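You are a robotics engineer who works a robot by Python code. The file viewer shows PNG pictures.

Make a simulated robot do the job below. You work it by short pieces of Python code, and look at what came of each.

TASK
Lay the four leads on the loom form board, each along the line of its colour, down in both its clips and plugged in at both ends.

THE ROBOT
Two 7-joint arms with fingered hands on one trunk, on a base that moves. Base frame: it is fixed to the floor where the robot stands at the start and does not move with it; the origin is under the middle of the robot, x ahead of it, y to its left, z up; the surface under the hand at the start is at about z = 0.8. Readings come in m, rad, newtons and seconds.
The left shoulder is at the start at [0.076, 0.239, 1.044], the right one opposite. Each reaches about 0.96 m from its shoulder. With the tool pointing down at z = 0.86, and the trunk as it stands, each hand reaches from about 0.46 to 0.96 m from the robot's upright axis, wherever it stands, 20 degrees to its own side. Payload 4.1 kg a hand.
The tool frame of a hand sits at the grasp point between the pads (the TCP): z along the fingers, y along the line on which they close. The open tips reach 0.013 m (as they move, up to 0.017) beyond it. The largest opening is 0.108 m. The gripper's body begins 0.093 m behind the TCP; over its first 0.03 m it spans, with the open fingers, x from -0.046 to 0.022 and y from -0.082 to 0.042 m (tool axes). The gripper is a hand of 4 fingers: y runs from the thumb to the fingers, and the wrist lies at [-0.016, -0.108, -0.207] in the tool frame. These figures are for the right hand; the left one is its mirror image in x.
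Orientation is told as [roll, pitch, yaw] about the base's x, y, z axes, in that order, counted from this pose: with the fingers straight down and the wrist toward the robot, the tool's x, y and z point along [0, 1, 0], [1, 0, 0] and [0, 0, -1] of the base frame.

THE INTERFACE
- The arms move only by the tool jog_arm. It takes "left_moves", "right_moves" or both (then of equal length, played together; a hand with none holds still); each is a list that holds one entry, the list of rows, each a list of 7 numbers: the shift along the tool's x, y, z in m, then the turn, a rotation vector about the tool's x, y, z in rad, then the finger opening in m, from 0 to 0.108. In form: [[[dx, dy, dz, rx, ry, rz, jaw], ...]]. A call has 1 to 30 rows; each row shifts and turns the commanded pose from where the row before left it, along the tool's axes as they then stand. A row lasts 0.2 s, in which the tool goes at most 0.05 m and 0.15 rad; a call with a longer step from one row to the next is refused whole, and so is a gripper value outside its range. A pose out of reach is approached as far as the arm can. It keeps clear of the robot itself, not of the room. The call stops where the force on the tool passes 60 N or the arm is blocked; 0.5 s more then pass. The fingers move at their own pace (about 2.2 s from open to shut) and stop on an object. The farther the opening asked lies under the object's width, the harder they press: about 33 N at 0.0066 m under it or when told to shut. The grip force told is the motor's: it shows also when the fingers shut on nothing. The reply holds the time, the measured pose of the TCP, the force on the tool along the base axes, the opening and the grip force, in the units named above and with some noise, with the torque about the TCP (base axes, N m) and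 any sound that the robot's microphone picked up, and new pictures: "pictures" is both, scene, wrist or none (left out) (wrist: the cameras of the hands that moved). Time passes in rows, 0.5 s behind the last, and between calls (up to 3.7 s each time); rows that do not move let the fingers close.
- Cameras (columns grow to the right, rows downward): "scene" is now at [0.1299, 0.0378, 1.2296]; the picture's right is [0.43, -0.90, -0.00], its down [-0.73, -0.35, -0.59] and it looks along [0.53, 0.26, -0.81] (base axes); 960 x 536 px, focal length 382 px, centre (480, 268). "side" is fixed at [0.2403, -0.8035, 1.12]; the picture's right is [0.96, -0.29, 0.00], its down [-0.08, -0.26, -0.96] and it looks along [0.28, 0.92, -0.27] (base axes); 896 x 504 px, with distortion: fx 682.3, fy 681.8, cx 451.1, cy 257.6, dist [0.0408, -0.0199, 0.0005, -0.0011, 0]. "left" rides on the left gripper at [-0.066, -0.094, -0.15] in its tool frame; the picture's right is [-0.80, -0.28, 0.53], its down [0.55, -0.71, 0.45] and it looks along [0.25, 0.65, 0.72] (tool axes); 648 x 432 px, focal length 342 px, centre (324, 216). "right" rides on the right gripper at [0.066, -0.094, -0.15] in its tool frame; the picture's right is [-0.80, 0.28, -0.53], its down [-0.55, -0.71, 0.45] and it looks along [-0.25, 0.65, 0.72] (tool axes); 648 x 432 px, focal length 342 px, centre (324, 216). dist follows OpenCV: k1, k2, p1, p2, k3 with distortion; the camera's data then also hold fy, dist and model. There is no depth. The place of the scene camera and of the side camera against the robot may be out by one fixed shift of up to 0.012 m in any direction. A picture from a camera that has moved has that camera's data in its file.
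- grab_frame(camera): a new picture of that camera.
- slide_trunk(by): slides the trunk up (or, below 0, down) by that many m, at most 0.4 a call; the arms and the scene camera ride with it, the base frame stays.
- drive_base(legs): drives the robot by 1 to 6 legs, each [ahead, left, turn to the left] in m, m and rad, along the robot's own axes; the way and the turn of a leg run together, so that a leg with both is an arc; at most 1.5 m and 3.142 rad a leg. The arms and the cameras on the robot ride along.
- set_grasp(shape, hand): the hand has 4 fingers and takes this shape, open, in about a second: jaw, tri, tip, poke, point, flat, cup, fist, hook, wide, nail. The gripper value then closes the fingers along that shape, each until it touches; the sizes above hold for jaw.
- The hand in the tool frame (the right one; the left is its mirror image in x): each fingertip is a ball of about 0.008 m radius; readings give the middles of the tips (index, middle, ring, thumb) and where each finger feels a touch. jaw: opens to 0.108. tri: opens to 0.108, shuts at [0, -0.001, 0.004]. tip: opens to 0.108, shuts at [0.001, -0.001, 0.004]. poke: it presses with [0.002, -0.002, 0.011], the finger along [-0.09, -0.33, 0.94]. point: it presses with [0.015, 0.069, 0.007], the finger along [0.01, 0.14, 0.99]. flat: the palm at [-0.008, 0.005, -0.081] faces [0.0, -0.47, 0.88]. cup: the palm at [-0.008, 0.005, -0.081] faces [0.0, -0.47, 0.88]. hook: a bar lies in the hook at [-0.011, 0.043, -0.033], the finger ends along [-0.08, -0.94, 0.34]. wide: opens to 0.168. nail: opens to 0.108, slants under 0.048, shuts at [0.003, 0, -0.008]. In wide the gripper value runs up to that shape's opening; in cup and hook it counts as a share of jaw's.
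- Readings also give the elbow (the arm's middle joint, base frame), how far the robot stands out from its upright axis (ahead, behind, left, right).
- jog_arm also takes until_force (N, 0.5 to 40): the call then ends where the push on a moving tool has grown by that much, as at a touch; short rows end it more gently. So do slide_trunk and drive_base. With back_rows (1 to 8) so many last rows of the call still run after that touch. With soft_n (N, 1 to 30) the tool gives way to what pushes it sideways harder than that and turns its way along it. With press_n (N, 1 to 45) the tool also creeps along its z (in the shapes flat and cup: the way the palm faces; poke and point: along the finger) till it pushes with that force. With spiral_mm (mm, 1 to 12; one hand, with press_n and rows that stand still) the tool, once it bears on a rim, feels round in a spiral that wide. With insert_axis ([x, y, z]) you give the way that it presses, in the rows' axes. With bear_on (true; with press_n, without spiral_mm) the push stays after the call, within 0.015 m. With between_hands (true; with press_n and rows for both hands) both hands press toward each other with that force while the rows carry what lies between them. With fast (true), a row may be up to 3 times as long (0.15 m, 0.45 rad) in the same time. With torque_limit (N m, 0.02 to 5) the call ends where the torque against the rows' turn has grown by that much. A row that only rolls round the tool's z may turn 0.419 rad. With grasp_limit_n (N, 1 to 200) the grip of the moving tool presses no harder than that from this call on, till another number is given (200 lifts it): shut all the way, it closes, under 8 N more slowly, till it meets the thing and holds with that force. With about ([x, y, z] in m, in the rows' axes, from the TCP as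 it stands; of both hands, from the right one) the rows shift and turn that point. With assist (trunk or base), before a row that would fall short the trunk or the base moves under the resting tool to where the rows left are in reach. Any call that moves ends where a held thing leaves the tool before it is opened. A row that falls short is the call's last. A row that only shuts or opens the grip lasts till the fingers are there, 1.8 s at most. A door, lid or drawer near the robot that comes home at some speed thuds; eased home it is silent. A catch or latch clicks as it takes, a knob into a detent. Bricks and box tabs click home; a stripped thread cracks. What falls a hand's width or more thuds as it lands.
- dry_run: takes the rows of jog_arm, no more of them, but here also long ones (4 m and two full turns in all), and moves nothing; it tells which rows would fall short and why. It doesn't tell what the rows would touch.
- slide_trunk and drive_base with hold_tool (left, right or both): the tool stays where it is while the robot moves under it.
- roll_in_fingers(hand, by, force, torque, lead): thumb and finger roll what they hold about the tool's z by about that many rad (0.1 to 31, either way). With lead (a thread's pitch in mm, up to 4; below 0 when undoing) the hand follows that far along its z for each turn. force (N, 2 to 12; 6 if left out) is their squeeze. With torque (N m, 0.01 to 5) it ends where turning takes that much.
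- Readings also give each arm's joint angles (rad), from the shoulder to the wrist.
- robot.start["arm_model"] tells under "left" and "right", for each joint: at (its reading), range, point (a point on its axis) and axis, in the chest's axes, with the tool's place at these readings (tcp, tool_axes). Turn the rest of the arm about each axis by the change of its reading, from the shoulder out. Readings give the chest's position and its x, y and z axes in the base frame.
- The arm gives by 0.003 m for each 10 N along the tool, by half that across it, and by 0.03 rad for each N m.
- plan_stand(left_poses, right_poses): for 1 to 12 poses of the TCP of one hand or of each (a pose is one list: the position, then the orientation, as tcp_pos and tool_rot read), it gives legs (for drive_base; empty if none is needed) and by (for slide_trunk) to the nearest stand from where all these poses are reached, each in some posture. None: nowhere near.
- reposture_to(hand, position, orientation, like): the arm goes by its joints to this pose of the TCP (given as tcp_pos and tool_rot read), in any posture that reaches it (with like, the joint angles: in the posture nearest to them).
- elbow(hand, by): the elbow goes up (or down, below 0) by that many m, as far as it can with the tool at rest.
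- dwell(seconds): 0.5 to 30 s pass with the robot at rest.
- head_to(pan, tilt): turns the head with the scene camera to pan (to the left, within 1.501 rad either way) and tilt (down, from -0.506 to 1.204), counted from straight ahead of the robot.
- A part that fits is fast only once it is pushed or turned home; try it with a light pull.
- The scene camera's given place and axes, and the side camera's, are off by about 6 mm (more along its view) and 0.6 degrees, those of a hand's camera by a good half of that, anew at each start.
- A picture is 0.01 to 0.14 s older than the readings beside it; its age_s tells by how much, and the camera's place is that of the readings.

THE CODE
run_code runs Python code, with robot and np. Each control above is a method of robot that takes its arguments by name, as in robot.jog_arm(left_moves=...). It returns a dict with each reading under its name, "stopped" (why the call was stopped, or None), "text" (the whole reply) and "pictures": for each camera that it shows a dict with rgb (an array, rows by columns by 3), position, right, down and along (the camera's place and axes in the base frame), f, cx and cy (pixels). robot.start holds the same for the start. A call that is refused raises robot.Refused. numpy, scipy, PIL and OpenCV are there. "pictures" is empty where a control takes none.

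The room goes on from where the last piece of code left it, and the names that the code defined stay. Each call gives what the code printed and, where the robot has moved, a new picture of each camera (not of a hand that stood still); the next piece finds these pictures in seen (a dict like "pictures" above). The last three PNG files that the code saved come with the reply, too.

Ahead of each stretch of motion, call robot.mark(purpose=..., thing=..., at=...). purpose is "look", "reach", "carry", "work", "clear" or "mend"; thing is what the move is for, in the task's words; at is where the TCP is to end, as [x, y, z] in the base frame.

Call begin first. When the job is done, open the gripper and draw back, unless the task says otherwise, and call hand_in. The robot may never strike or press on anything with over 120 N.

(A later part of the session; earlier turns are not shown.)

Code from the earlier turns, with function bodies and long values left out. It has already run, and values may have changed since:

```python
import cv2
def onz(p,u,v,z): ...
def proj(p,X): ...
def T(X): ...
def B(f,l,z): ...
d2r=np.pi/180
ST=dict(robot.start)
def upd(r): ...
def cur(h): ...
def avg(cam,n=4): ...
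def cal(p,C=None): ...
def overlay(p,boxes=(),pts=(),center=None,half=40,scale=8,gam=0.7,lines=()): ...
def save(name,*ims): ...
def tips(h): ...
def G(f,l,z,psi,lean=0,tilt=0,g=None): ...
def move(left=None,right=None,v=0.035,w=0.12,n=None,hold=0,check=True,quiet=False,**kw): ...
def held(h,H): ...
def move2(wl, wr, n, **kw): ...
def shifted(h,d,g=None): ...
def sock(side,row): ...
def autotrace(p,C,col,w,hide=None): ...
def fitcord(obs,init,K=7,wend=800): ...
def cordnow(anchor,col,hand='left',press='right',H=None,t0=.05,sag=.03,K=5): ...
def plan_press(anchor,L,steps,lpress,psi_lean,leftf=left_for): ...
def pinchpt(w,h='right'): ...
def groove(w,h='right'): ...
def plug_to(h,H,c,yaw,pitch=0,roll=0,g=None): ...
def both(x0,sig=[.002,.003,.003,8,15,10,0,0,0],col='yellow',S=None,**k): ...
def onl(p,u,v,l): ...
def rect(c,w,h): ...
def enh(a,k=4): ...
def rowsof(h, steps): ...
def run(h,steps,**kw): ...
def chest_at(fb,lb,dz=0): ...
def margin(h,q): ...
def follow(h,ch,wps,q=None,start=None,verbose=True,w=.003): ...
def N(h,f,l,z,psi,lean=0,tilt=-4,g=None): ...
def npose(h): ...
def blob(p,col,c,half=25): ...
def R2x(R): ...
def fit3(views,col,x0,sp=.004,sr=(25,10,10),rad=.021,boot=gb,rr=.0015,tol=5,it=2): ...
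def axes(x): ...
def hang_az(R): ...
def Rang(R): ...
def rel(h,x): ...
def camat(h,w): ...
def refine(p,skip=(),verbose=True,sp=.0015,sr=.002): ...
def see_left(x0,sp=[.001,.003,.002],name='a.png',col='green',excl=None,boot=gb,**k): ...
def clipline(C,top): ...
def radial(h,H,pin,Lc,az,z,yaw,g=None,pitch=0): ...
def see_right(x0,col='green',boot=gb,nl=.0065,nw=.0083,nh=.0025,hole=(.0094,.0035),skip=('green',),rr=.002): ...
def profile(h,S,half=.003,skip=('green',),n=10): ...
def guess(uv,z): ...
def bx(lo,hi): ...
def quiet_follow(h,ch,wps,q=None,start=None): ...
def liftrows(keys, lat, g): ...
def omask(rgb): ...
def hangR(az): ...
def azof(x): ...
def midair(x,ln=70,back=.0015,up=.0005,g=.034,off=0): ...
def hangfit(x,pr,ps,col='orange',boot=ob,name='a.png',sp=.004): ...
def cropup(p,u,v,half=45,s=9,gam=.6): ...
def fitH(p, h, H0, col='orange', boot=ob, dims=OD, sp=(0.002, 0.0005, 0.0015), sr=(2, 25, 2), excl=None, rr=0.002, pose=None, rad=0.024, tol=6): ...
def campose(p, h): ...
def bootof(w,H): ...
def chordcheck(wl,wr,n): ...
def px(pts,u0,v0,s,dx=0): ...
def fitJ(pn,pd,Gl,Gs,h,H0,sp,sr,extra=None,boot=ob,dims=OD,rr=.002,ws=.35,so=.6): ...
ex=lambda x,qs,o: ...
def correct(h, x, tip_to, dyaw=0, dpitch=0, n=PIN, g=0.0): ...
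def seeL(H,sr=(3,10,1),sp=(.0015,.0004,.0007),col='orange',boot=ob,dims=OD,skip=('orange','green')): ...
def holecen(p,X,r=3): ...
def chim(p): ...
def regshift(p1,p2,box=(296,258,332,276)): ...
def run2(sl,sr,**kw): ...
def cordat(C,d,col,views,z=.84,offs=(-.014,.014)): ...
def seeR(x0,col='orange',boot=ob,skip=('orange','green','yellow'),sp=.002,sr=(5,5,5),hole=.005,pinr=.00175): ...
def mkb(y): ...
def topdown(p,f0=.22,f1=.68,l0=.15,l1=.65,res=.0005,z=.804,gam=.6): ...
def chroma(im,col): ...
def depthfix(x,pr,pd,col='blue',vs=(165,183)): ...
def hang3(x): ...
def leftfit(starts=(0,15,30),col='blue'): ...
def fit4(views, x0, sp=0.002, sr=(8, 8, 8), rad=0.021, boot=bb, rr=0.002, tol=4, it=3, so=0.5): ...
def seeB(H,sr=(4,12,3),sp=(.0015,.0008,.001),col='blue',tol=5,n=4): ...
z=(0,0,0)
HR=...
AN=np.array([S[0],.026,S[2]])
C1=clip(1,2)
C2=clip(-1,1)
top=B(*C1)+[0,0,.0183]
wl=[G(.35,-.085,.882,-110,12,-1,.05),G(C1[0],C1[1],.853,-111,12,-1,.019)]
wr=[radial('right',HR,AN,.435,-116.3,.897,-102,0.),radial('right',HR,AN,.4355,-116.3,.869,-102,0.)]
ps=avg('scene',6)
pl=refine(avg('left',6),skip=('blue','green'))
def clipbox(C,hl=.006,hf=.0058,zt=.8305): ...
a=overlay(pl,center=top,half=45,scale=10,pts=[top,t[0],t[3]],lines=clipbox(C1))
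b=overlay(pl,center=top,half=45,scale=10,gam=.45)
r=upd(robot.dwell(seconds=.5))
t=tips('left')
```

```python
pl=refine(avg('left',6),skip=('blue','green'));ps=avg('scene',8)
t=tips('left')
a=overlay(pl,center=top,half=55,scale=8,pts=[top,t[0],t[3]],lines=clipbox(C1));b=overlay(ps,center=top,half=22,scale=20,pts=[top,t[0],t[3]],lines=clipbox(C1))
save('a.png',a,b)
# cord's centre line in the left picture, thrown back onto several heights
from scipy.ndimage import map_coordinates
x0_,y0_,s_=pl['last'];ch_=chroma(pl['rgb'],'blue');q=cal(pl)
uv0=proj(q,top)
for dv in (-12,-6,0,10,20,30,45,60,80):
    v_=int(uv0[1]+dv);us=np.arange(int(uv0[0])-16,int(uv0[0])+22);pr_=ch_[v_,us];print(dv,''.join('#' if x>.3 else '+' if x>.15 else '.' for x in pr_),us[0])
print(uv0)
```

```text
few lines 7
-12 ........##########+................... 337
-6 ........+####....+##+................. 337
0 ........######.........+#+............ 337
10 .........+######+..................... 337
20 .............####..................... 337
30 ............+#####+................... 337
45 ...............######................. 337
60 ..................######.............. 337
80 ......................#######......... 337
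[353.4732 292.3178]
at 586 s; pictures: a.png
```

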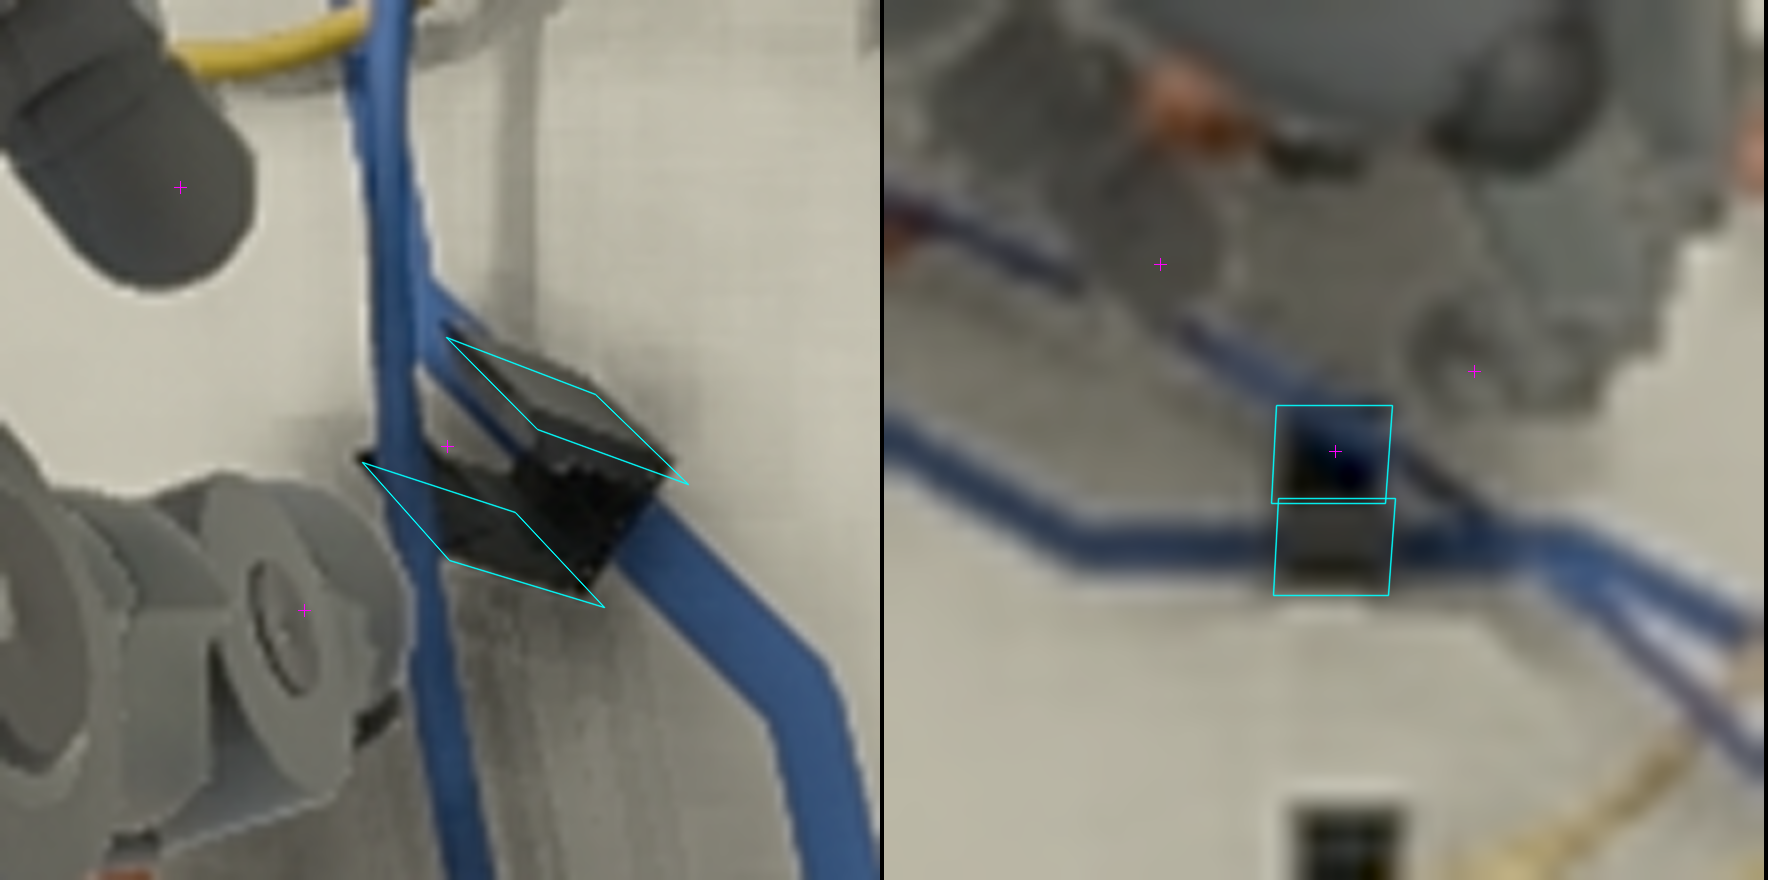

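```python
pd=avg('side',10)
def backline(p,pts,zz): return np.array([onz(cal(p),u_,v_,zz) for u_,v_ in pts])
pts=[(347.2,286),(347.5,292),(349.5,302),(351.5,312),(352,322),(354.5,337),(357.5,352),(362,372)]
for zz in (.8325,.836,.84,.844): print(zz,np.round(np.array([T(X) for X in backline(pl,pts,zz)])[:,:2].T,4))
a=overlay(pd,center=top,half=45,scale=10,gam=.5,lines=clipbox(C1)+[backline(pl,pts,.8325),backline(pl,pts,.841)]);b=overlay(pd,center=top,half=45,scale=10,gam=.5)
save('a.png',a,b);save('b.png',cv2.resize(pl['rgb'],None,fx=2.5,fy=2.5,interpolation=cv2.INTER_CUBIC))
```

```text
0.8325 [[ 0.3494  0.3518  0.355   0.3581  0.3618  0.3663  0.3704  0.3752]
 [-0.0901 -0.0873 -0.0818 -0.0766 -0.0724 -0.0654 -0.0584 -0.0495]]
0.836 [[ 0.3482  0.3506  0.3537  0.3567  0.3603  0.3647  0.3687  0.3735]
 [-0.087  -0.0842 -0.0789 -0.0738 -0.0697 -0.0628 -0.056  -0.0473]]
0.84 [[ 0.3469  0.3492  0.3522  0.3552  0.3587  0.363   0.3668  0.3714]
 [-0.0834 -0.0808 -0.0756 -0.0706 -0.0666 -0.0599 -0.0533 -0.0448]]
0.844 [[ 0.3455  0.3478  0.3507  0.3536  0.357   0.3612  0.3649  0.3694]
 [-0.0798 -0.0773 -0.0722 -0.0674 -0.0635 -0.057  -0.0506 -0.0424]]
at 586 s; pictures: a.png, b.png
```

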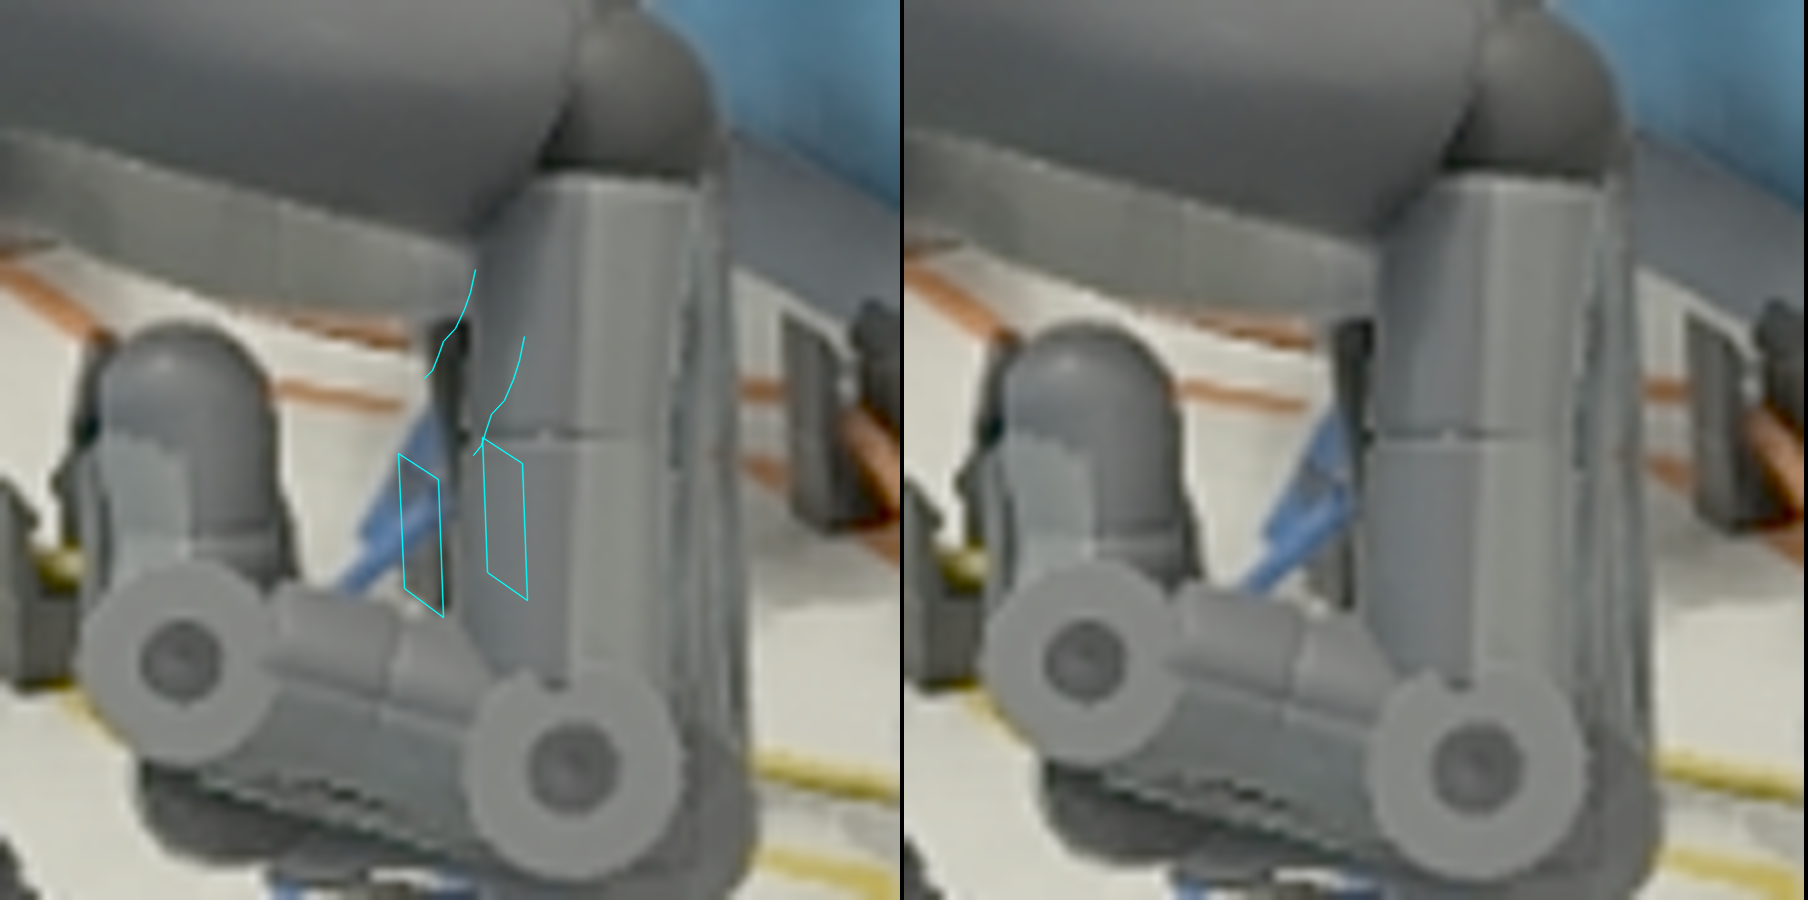

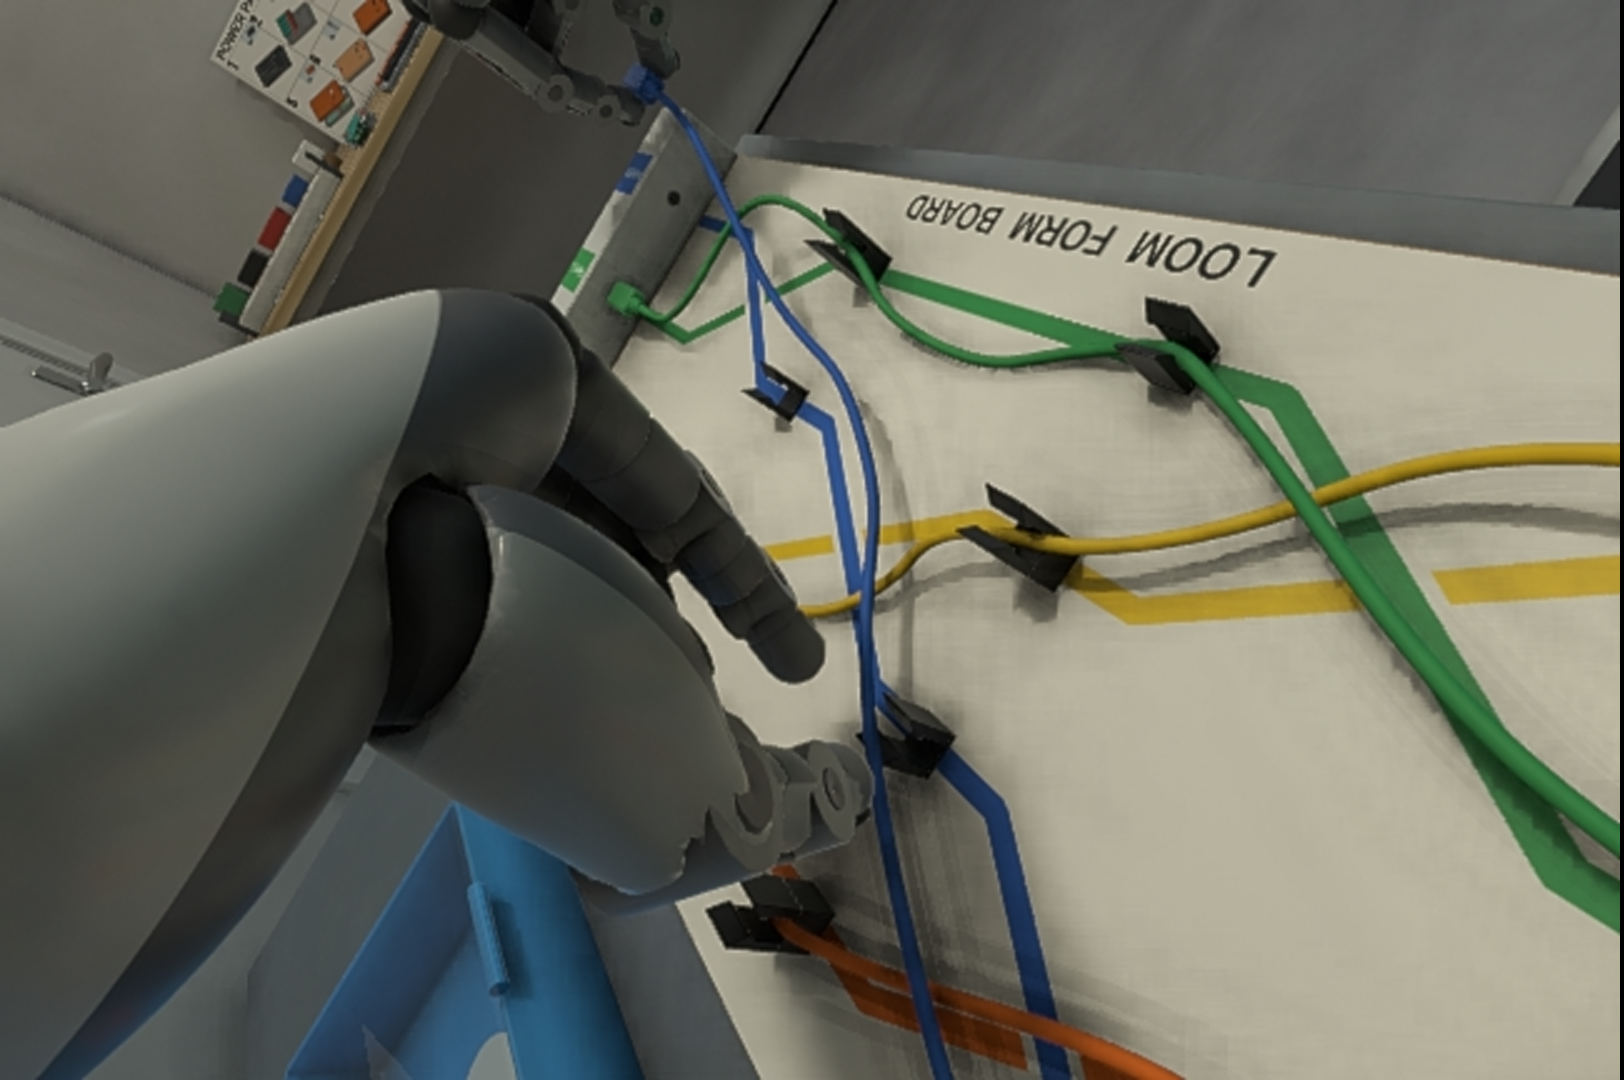

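```python
wr=[radial('right',HR,AN,.439,-117.4,.870,-102,0.)]
wl=[shifted('left',(0,-.0022,-.002))]
r=move2(wl,wr,[4],hold=1)
pl=refine(avg('left',6),skip=('blue','green'));pd=avg('side',6);t=tips('left');print(T(t[0]),T(t[3]))
a=overlay(pl,center=top,half=55,scale=8,pts=[top,t[0],t[3]],lines=clipbox(C1));b=overlay(pd,center=top,half=44,scale=10,gam=.5,lines=clipbox(C1))
save('a.png',a,b)
```

```text
{'right_touch': [[0.0022, 0.0049, 0.0039], None, None, [0.0013, -0.0069, 0.0033]]}
left G [ 0.3494 -0.0847  0.852 ] [-110.9   11.7   -0.9] F [-0.3  0.7  0.3] w 0.0183 gf 0.1 q [ 1.48  0.5  -2.23  1.46  0.3   0.32  0.66] elb [0.24 0.25 1.29]
right G [ 0.2011 -0.3888  0.8683] [-12.5 -22.8   1.4] F [-0.4  0.2 -0.9] w 0.0073 gf 6.0 q [ 0.3   1.04 -1.23  2.3  -0.18 -1.71  1.43] elb [-0.06 -0.6   1.11]
left lines 10 [('yellow', 1), ('yellow', 2), ('yellow', 3)] shift mm [1.6 0.6 0.1] sd [0.7 0.9 1.2] cost 0.094
[ 0.3422 -0.0996  0.8513] [ 0.3565 -0.0671  0.8521]
at 588 s; pictures: scene, right, side, a.png
```

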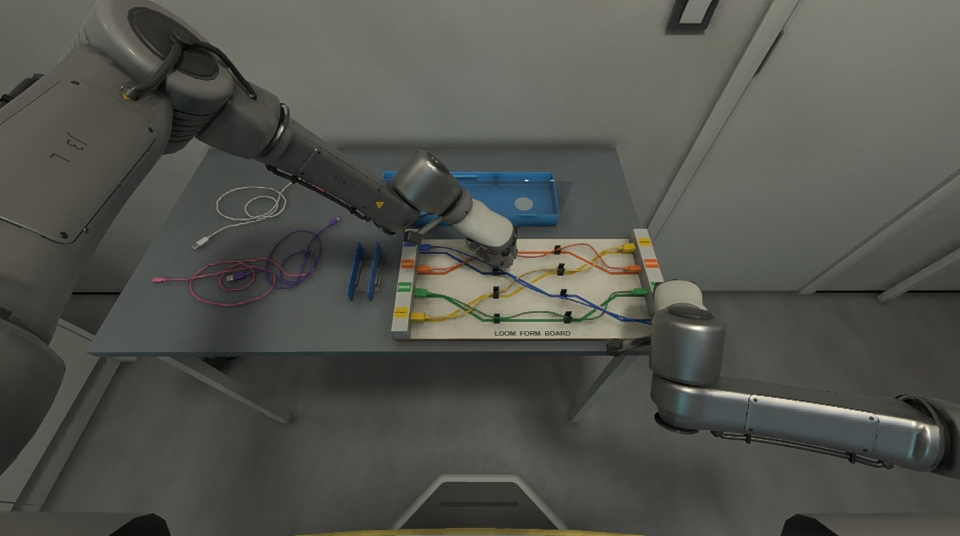

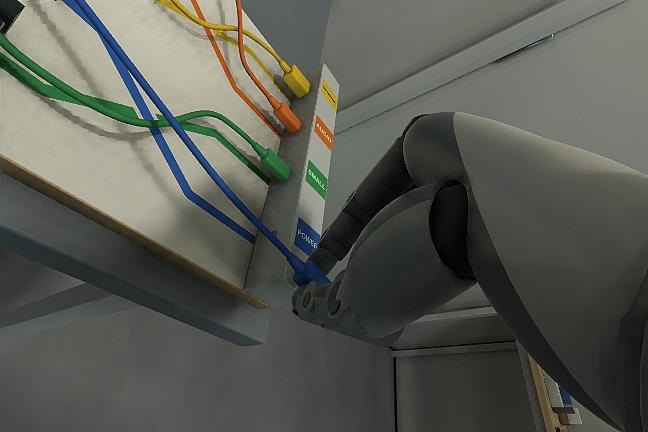

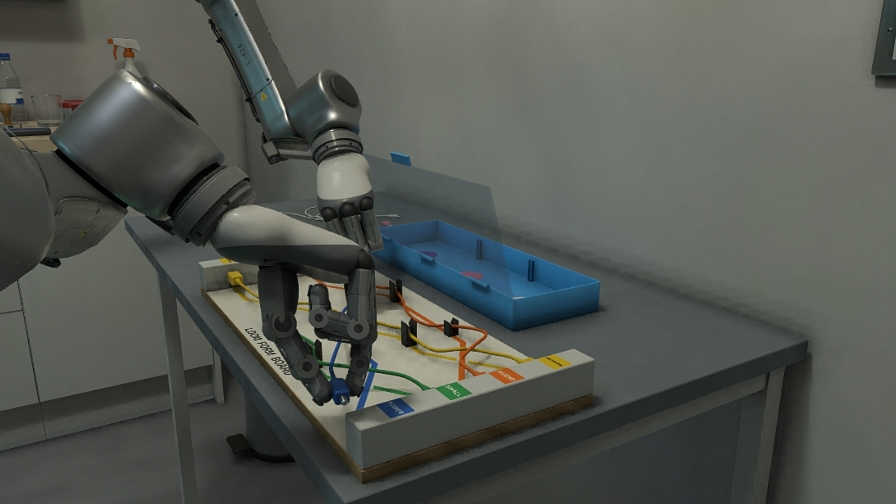

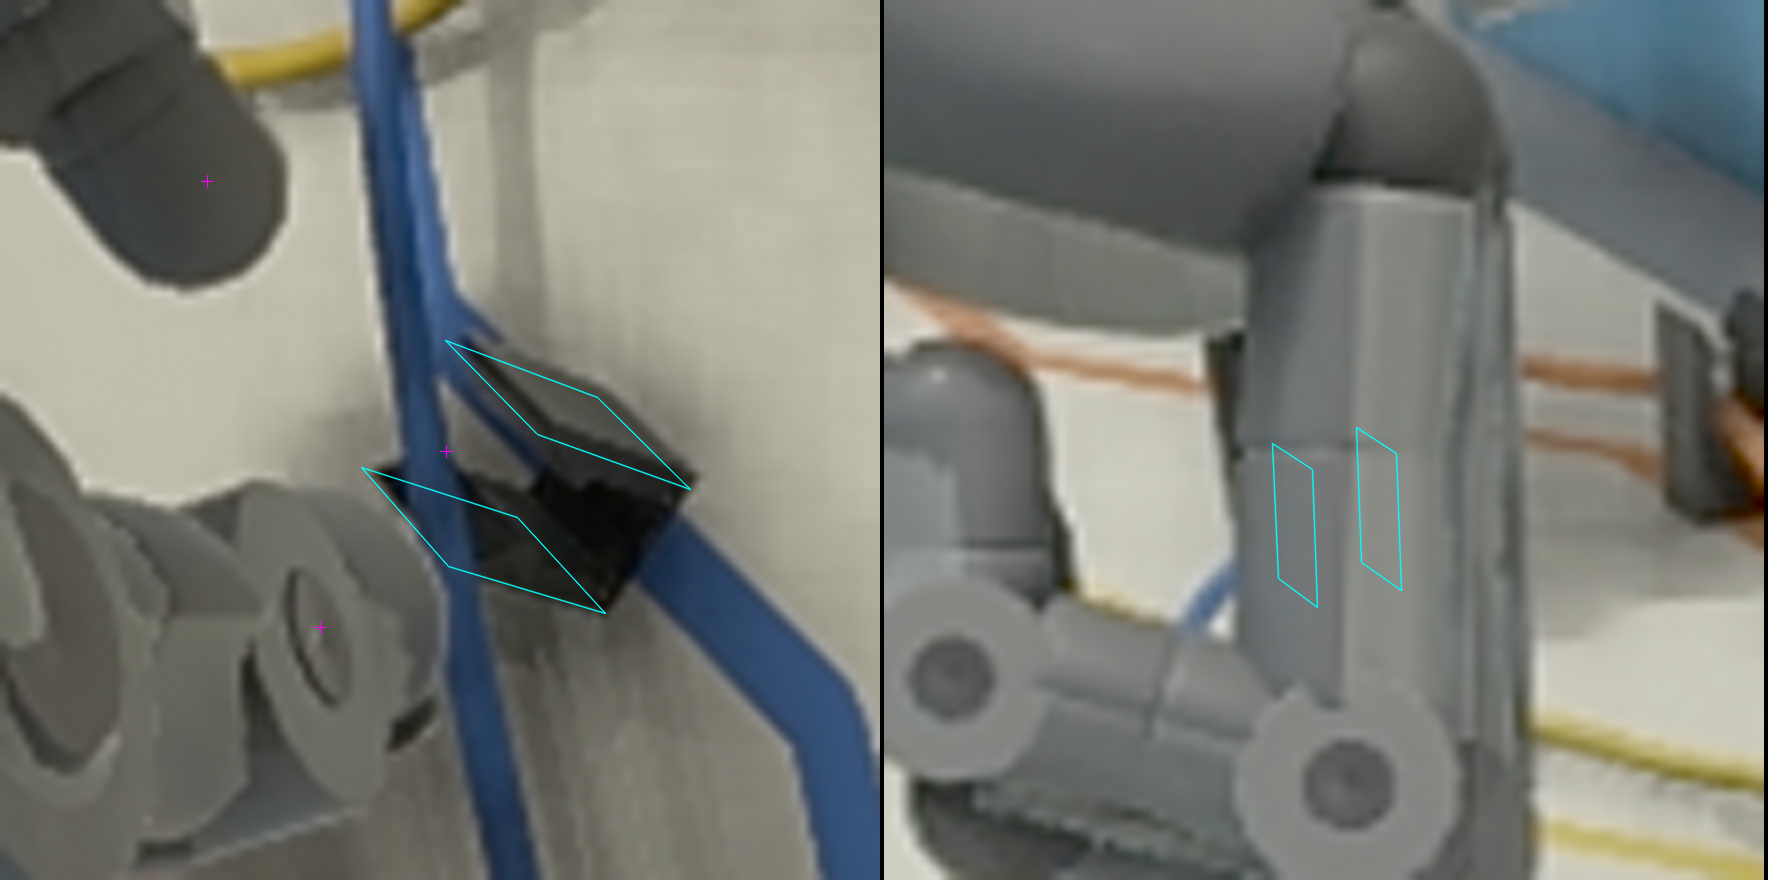

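```python
pl=avg('left',10);pd=avg('side',10)
def centre_rows(p,col,vs,u0,u1,thr=.2):
    c=chroma(p['rgb'],col);out=[]
    for v_ in vs:
        pr_=c[v_,u0:u1];out.append((v_,''.join('#' if x>2*thr else '+' if x>thr else '.' for x in pr_)))
    return out
x0_,y0_,s_=None,None,None
uvd=proj(cal(pd),top);print(uvd)
for v_,s in centre_rows(pd,'blue',list(range(302,316))+list(range(340,380,4)),325,355,.12): print(v_,s)
save('a.png',overlay(pl,center=B(.31,-.16,.83),half=130,scale=4,lines=clipbox(C1)+clipbox(C2)),overlay(pd,center=B(.30,-.2,.83),half=65,scale=7,gam=.5,lines=clipbox(C1)+clipbox(C2)))
```

```text
[356.5697 294.3272]
302 ..............................
303 ..............................
304 ..............................
305 ..............................
306 .....................+++......
307 ....................###+......
308 ...................####+......
309 ..................####+.......
310 .................+###.........
311 .................###..........
312 .................##+..........
313 .................++...........
314 ..............................
315 ..............................
340 ..............+...............
344 ...........+###...............
348 ..........####................
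352 ........####..................
356 .......####...................
360 .....+####....................
364 ...+#####+....................
368 ....####......................
372 .....####.....................
376 ......####+...................
at 588 s; pictures: a.png
```

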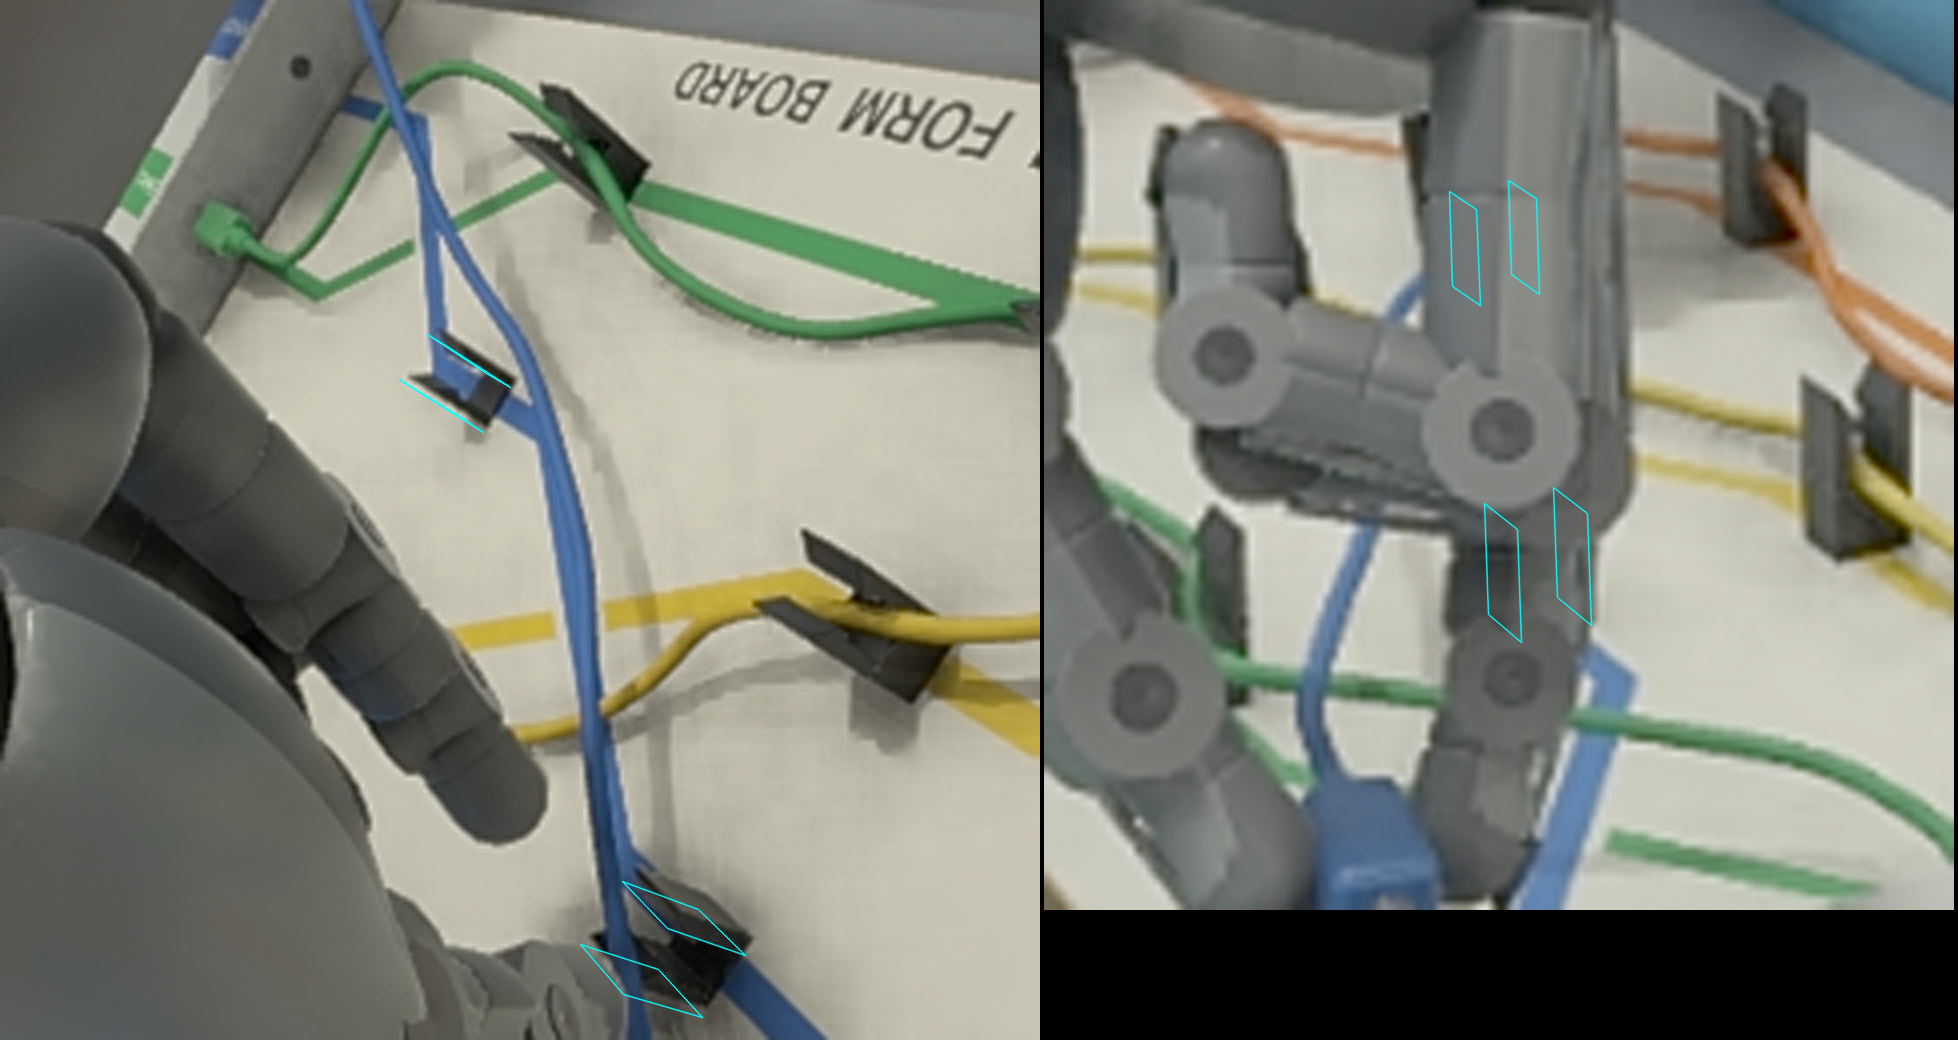

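```python
wr=[radial('right',HR,AN,.442,-118.2,.867,-102,0.)]
r=move(right=wr,n=4,hold=1,until_force=1.5)
def clipview(C,name='a.png',n=6,half=55,skip=('blue','green')):
    top=B(*C)+[0,0,.0183];pl=avg('left',n);pd=avg('side',n);t=tips('left');print('tips',T(t[0]),T(t[3]))
    save(name,overlay(pl,center=top,half=half,scale=int(440/half),gam=.55,pts=[top,t[0],t[3]],lines=clipbox(C)),overlay(pd,center=top,half=44,scale=10,gam=.5,lines=clipbox(C)));return pl,pd
pl,pd=clipview(C1)
```

```text
{'right_touch': [[0.0012, 0.0053, 0.0047], None, None, [0.0002, -0.0078, 0.0031]]}
right G [ 0.1917 -0.3864  0.8681] [-12.5 -22.8   1.4] F [ 1.5  0.9 -0.6] w 0.0079 gf 6.6 q [ 0.28  1.03 -1.24  2.31 -0.2  -1.72  1.43] elb [-0.06 -0.6   1.11]
tips [ 0.3422 -0.0995  0.8513] [ 0.3565 -0.067   0.8521]
at 590 s; pictures: scene, right, side, a.png
```

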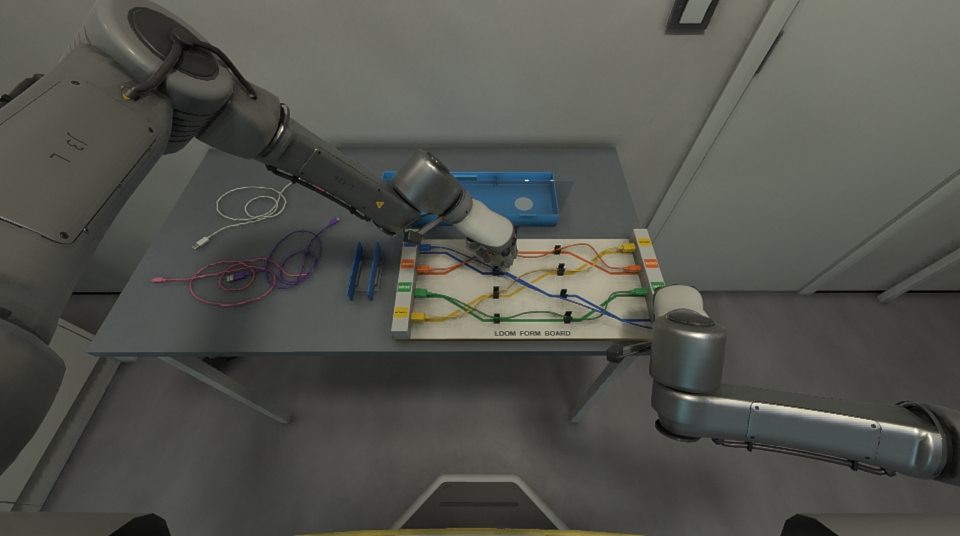

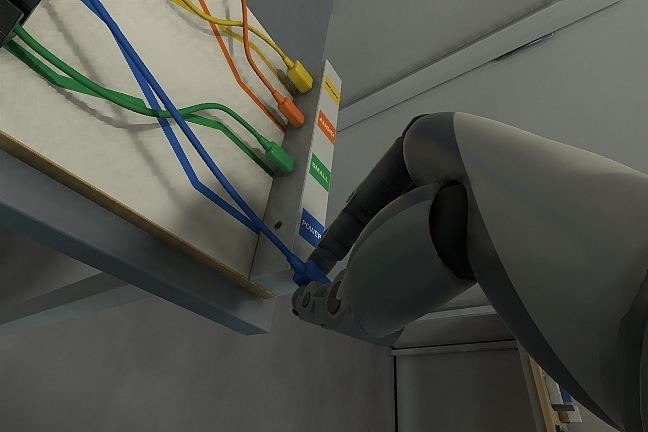

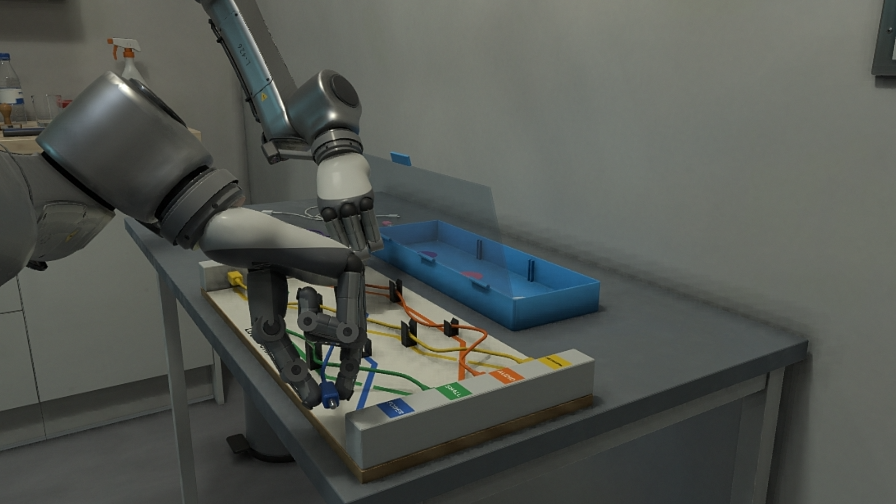

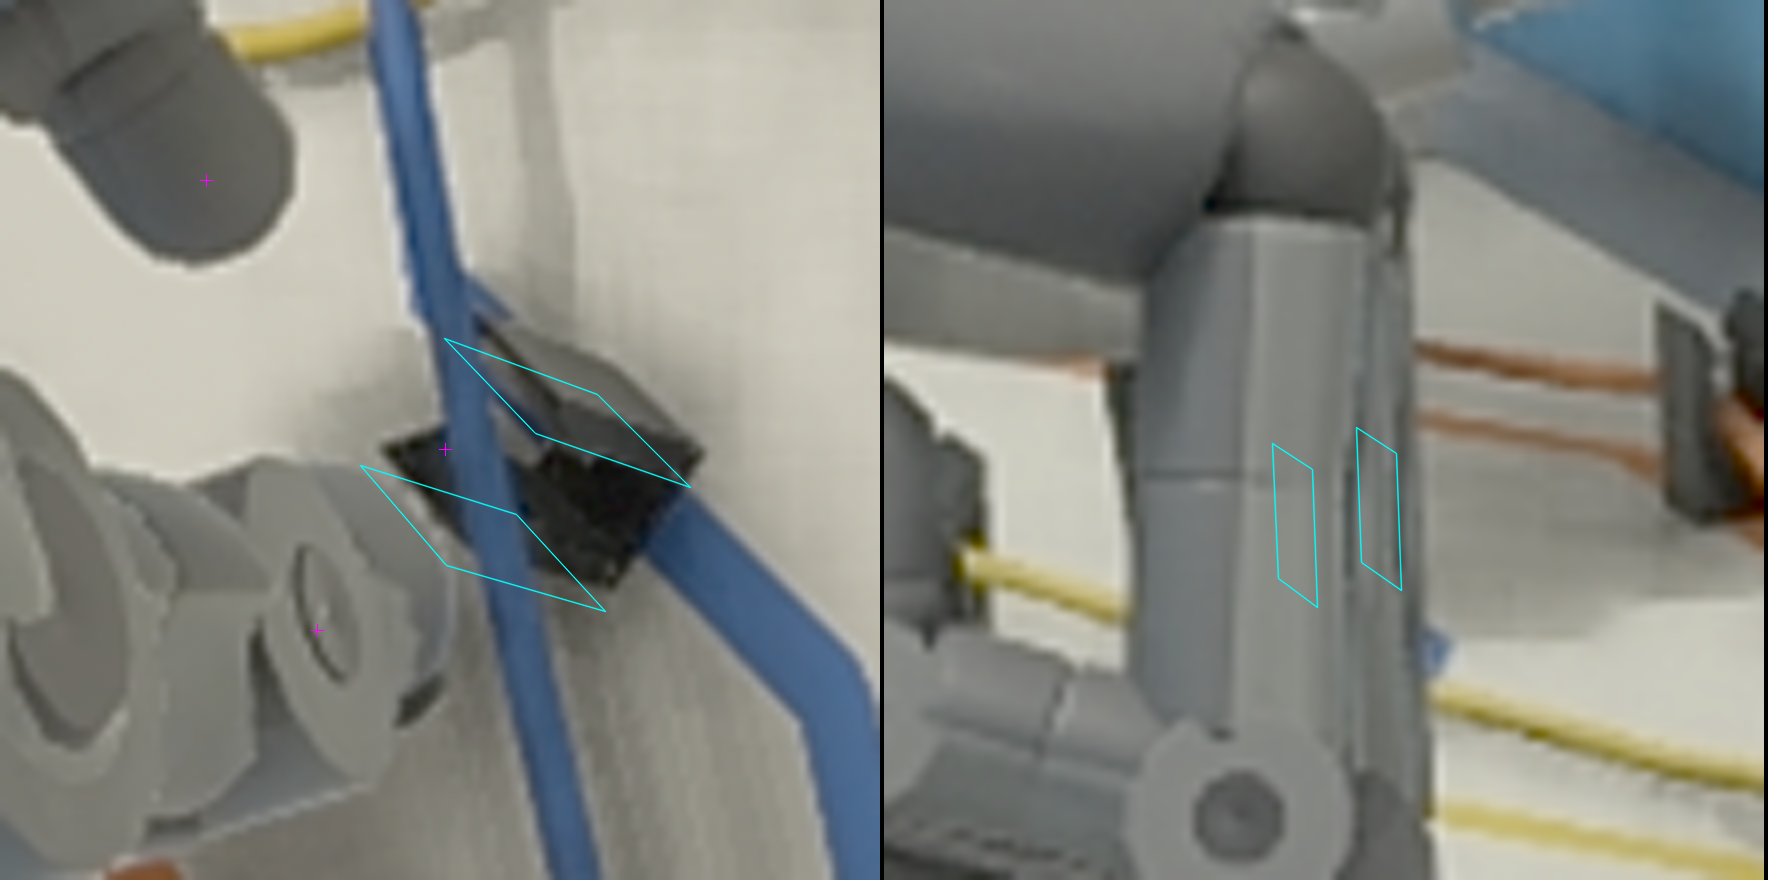

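```python
q=cal(pl);uv=proj(q,top);X=onz(q,uv[0]+3.3,uv[1]-1.9,top[2]);print('clip seems at',T(X),'hand offset',T(top)-T(X))
for sk in (('blue',),('blue','green'),()):
    p1=refine(pl,skip=sk,sp=.003,sr=.003)
print(pl['sd'],T(pl['position']));P,R=campose(pl,'left');print(T(P),T(cur('left')[0]))
```

```text
clip seems at [ 0.3476 -0.0838  0.8305] hand offset [ 0.0023 -0.0013  0.    ]
left lines 26 [('green', 1), ('green', 3), ('green', 5), ('green', 6), ('yellow', 1), ('yellow', 2), ('yellow', 3)] shift mm [1.8 1.5 1.5] sd [0.6 0.4 1.2] cost 0.075
left lines 10 [('yellow', 1), ('yellow', 2), ('yellow', 3)] shift mm [1.8 0.7 0.5] sd [0.9 1.5 2.1] cost 0.032
left lines 43 [('blue', 3), ('blue', 5), ('blue', 6), ('green', 1), ('green', 3), ('green', 5), ('green', 6), ('yellow', 1), ('yellow', 2), ('yellow', 3)] shift mm [1.9 1.5 1.9] sd [0.6 0.4 0.9] cost 0.073
[0. 0. 0.] [0.2965 0.0447 0.9842]
[ 0.3476 -0.0835  0.8554] [ 0.3488 -0.0841  0.8559]
at 590 s; pictures: none, as the robot has not moved
```

```python
robot.mark(purpose='work',thing='blue lead (press it into its left clip)',at=[float(v) for v in G(C1[0],C1[1],.8232,-111,12,-1)[0]])
g=.019;ub=np.array([np.cos(-118*d2r),np.sin(-118*d2r),0])
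sl=[((-.0004,-.0022,-.003),g),((-.0003,-.0015,-.004),g)]+[((0,0,-.0032),g)]*7+[(z,g)]
sr=[(z,0.)]*4+[(tuple(-ub*.001),0.)]*4+[(z,0.)]*2
r=run2(sl,sr,until_force=10)
pl,pd=clipview(C1)
```

```text
{'left_touch': [None, None, None, [0.0014, -0.0107, 0.0041]], 'right_touch': [[0.0013, 0.0042, 0.0043], None, None, [-0.0009, -0.007, 0.0034]]}
left G [ 0.3512 -0.0891  0.8244] [-110.9   11.7   -0.9] F [-0.9  1.   5.1] w 0.0202 gf 8.5 q [ 1.42  0.46 -2.23  1.39  0.3   0.33  0.64] elb [0.24 0.24 1.27]
right G [ 0.1935 -0.3827  0.8668] [-12.5 -22.8   1.4] F [ 0.8  1.3 -0.8] w 0.0075 gf 6.1 q [ 0.28  1.02 -1.24  2.3  -0.19 -1.72  1.43] elb [-0.06 -0.6   1.11]
tips [ 0.3452 -0.1034  0.825 ] [ 0.3583 -0.0715  0.8245]
at 598 s; pictures: scene, right, left, side, a.png
```

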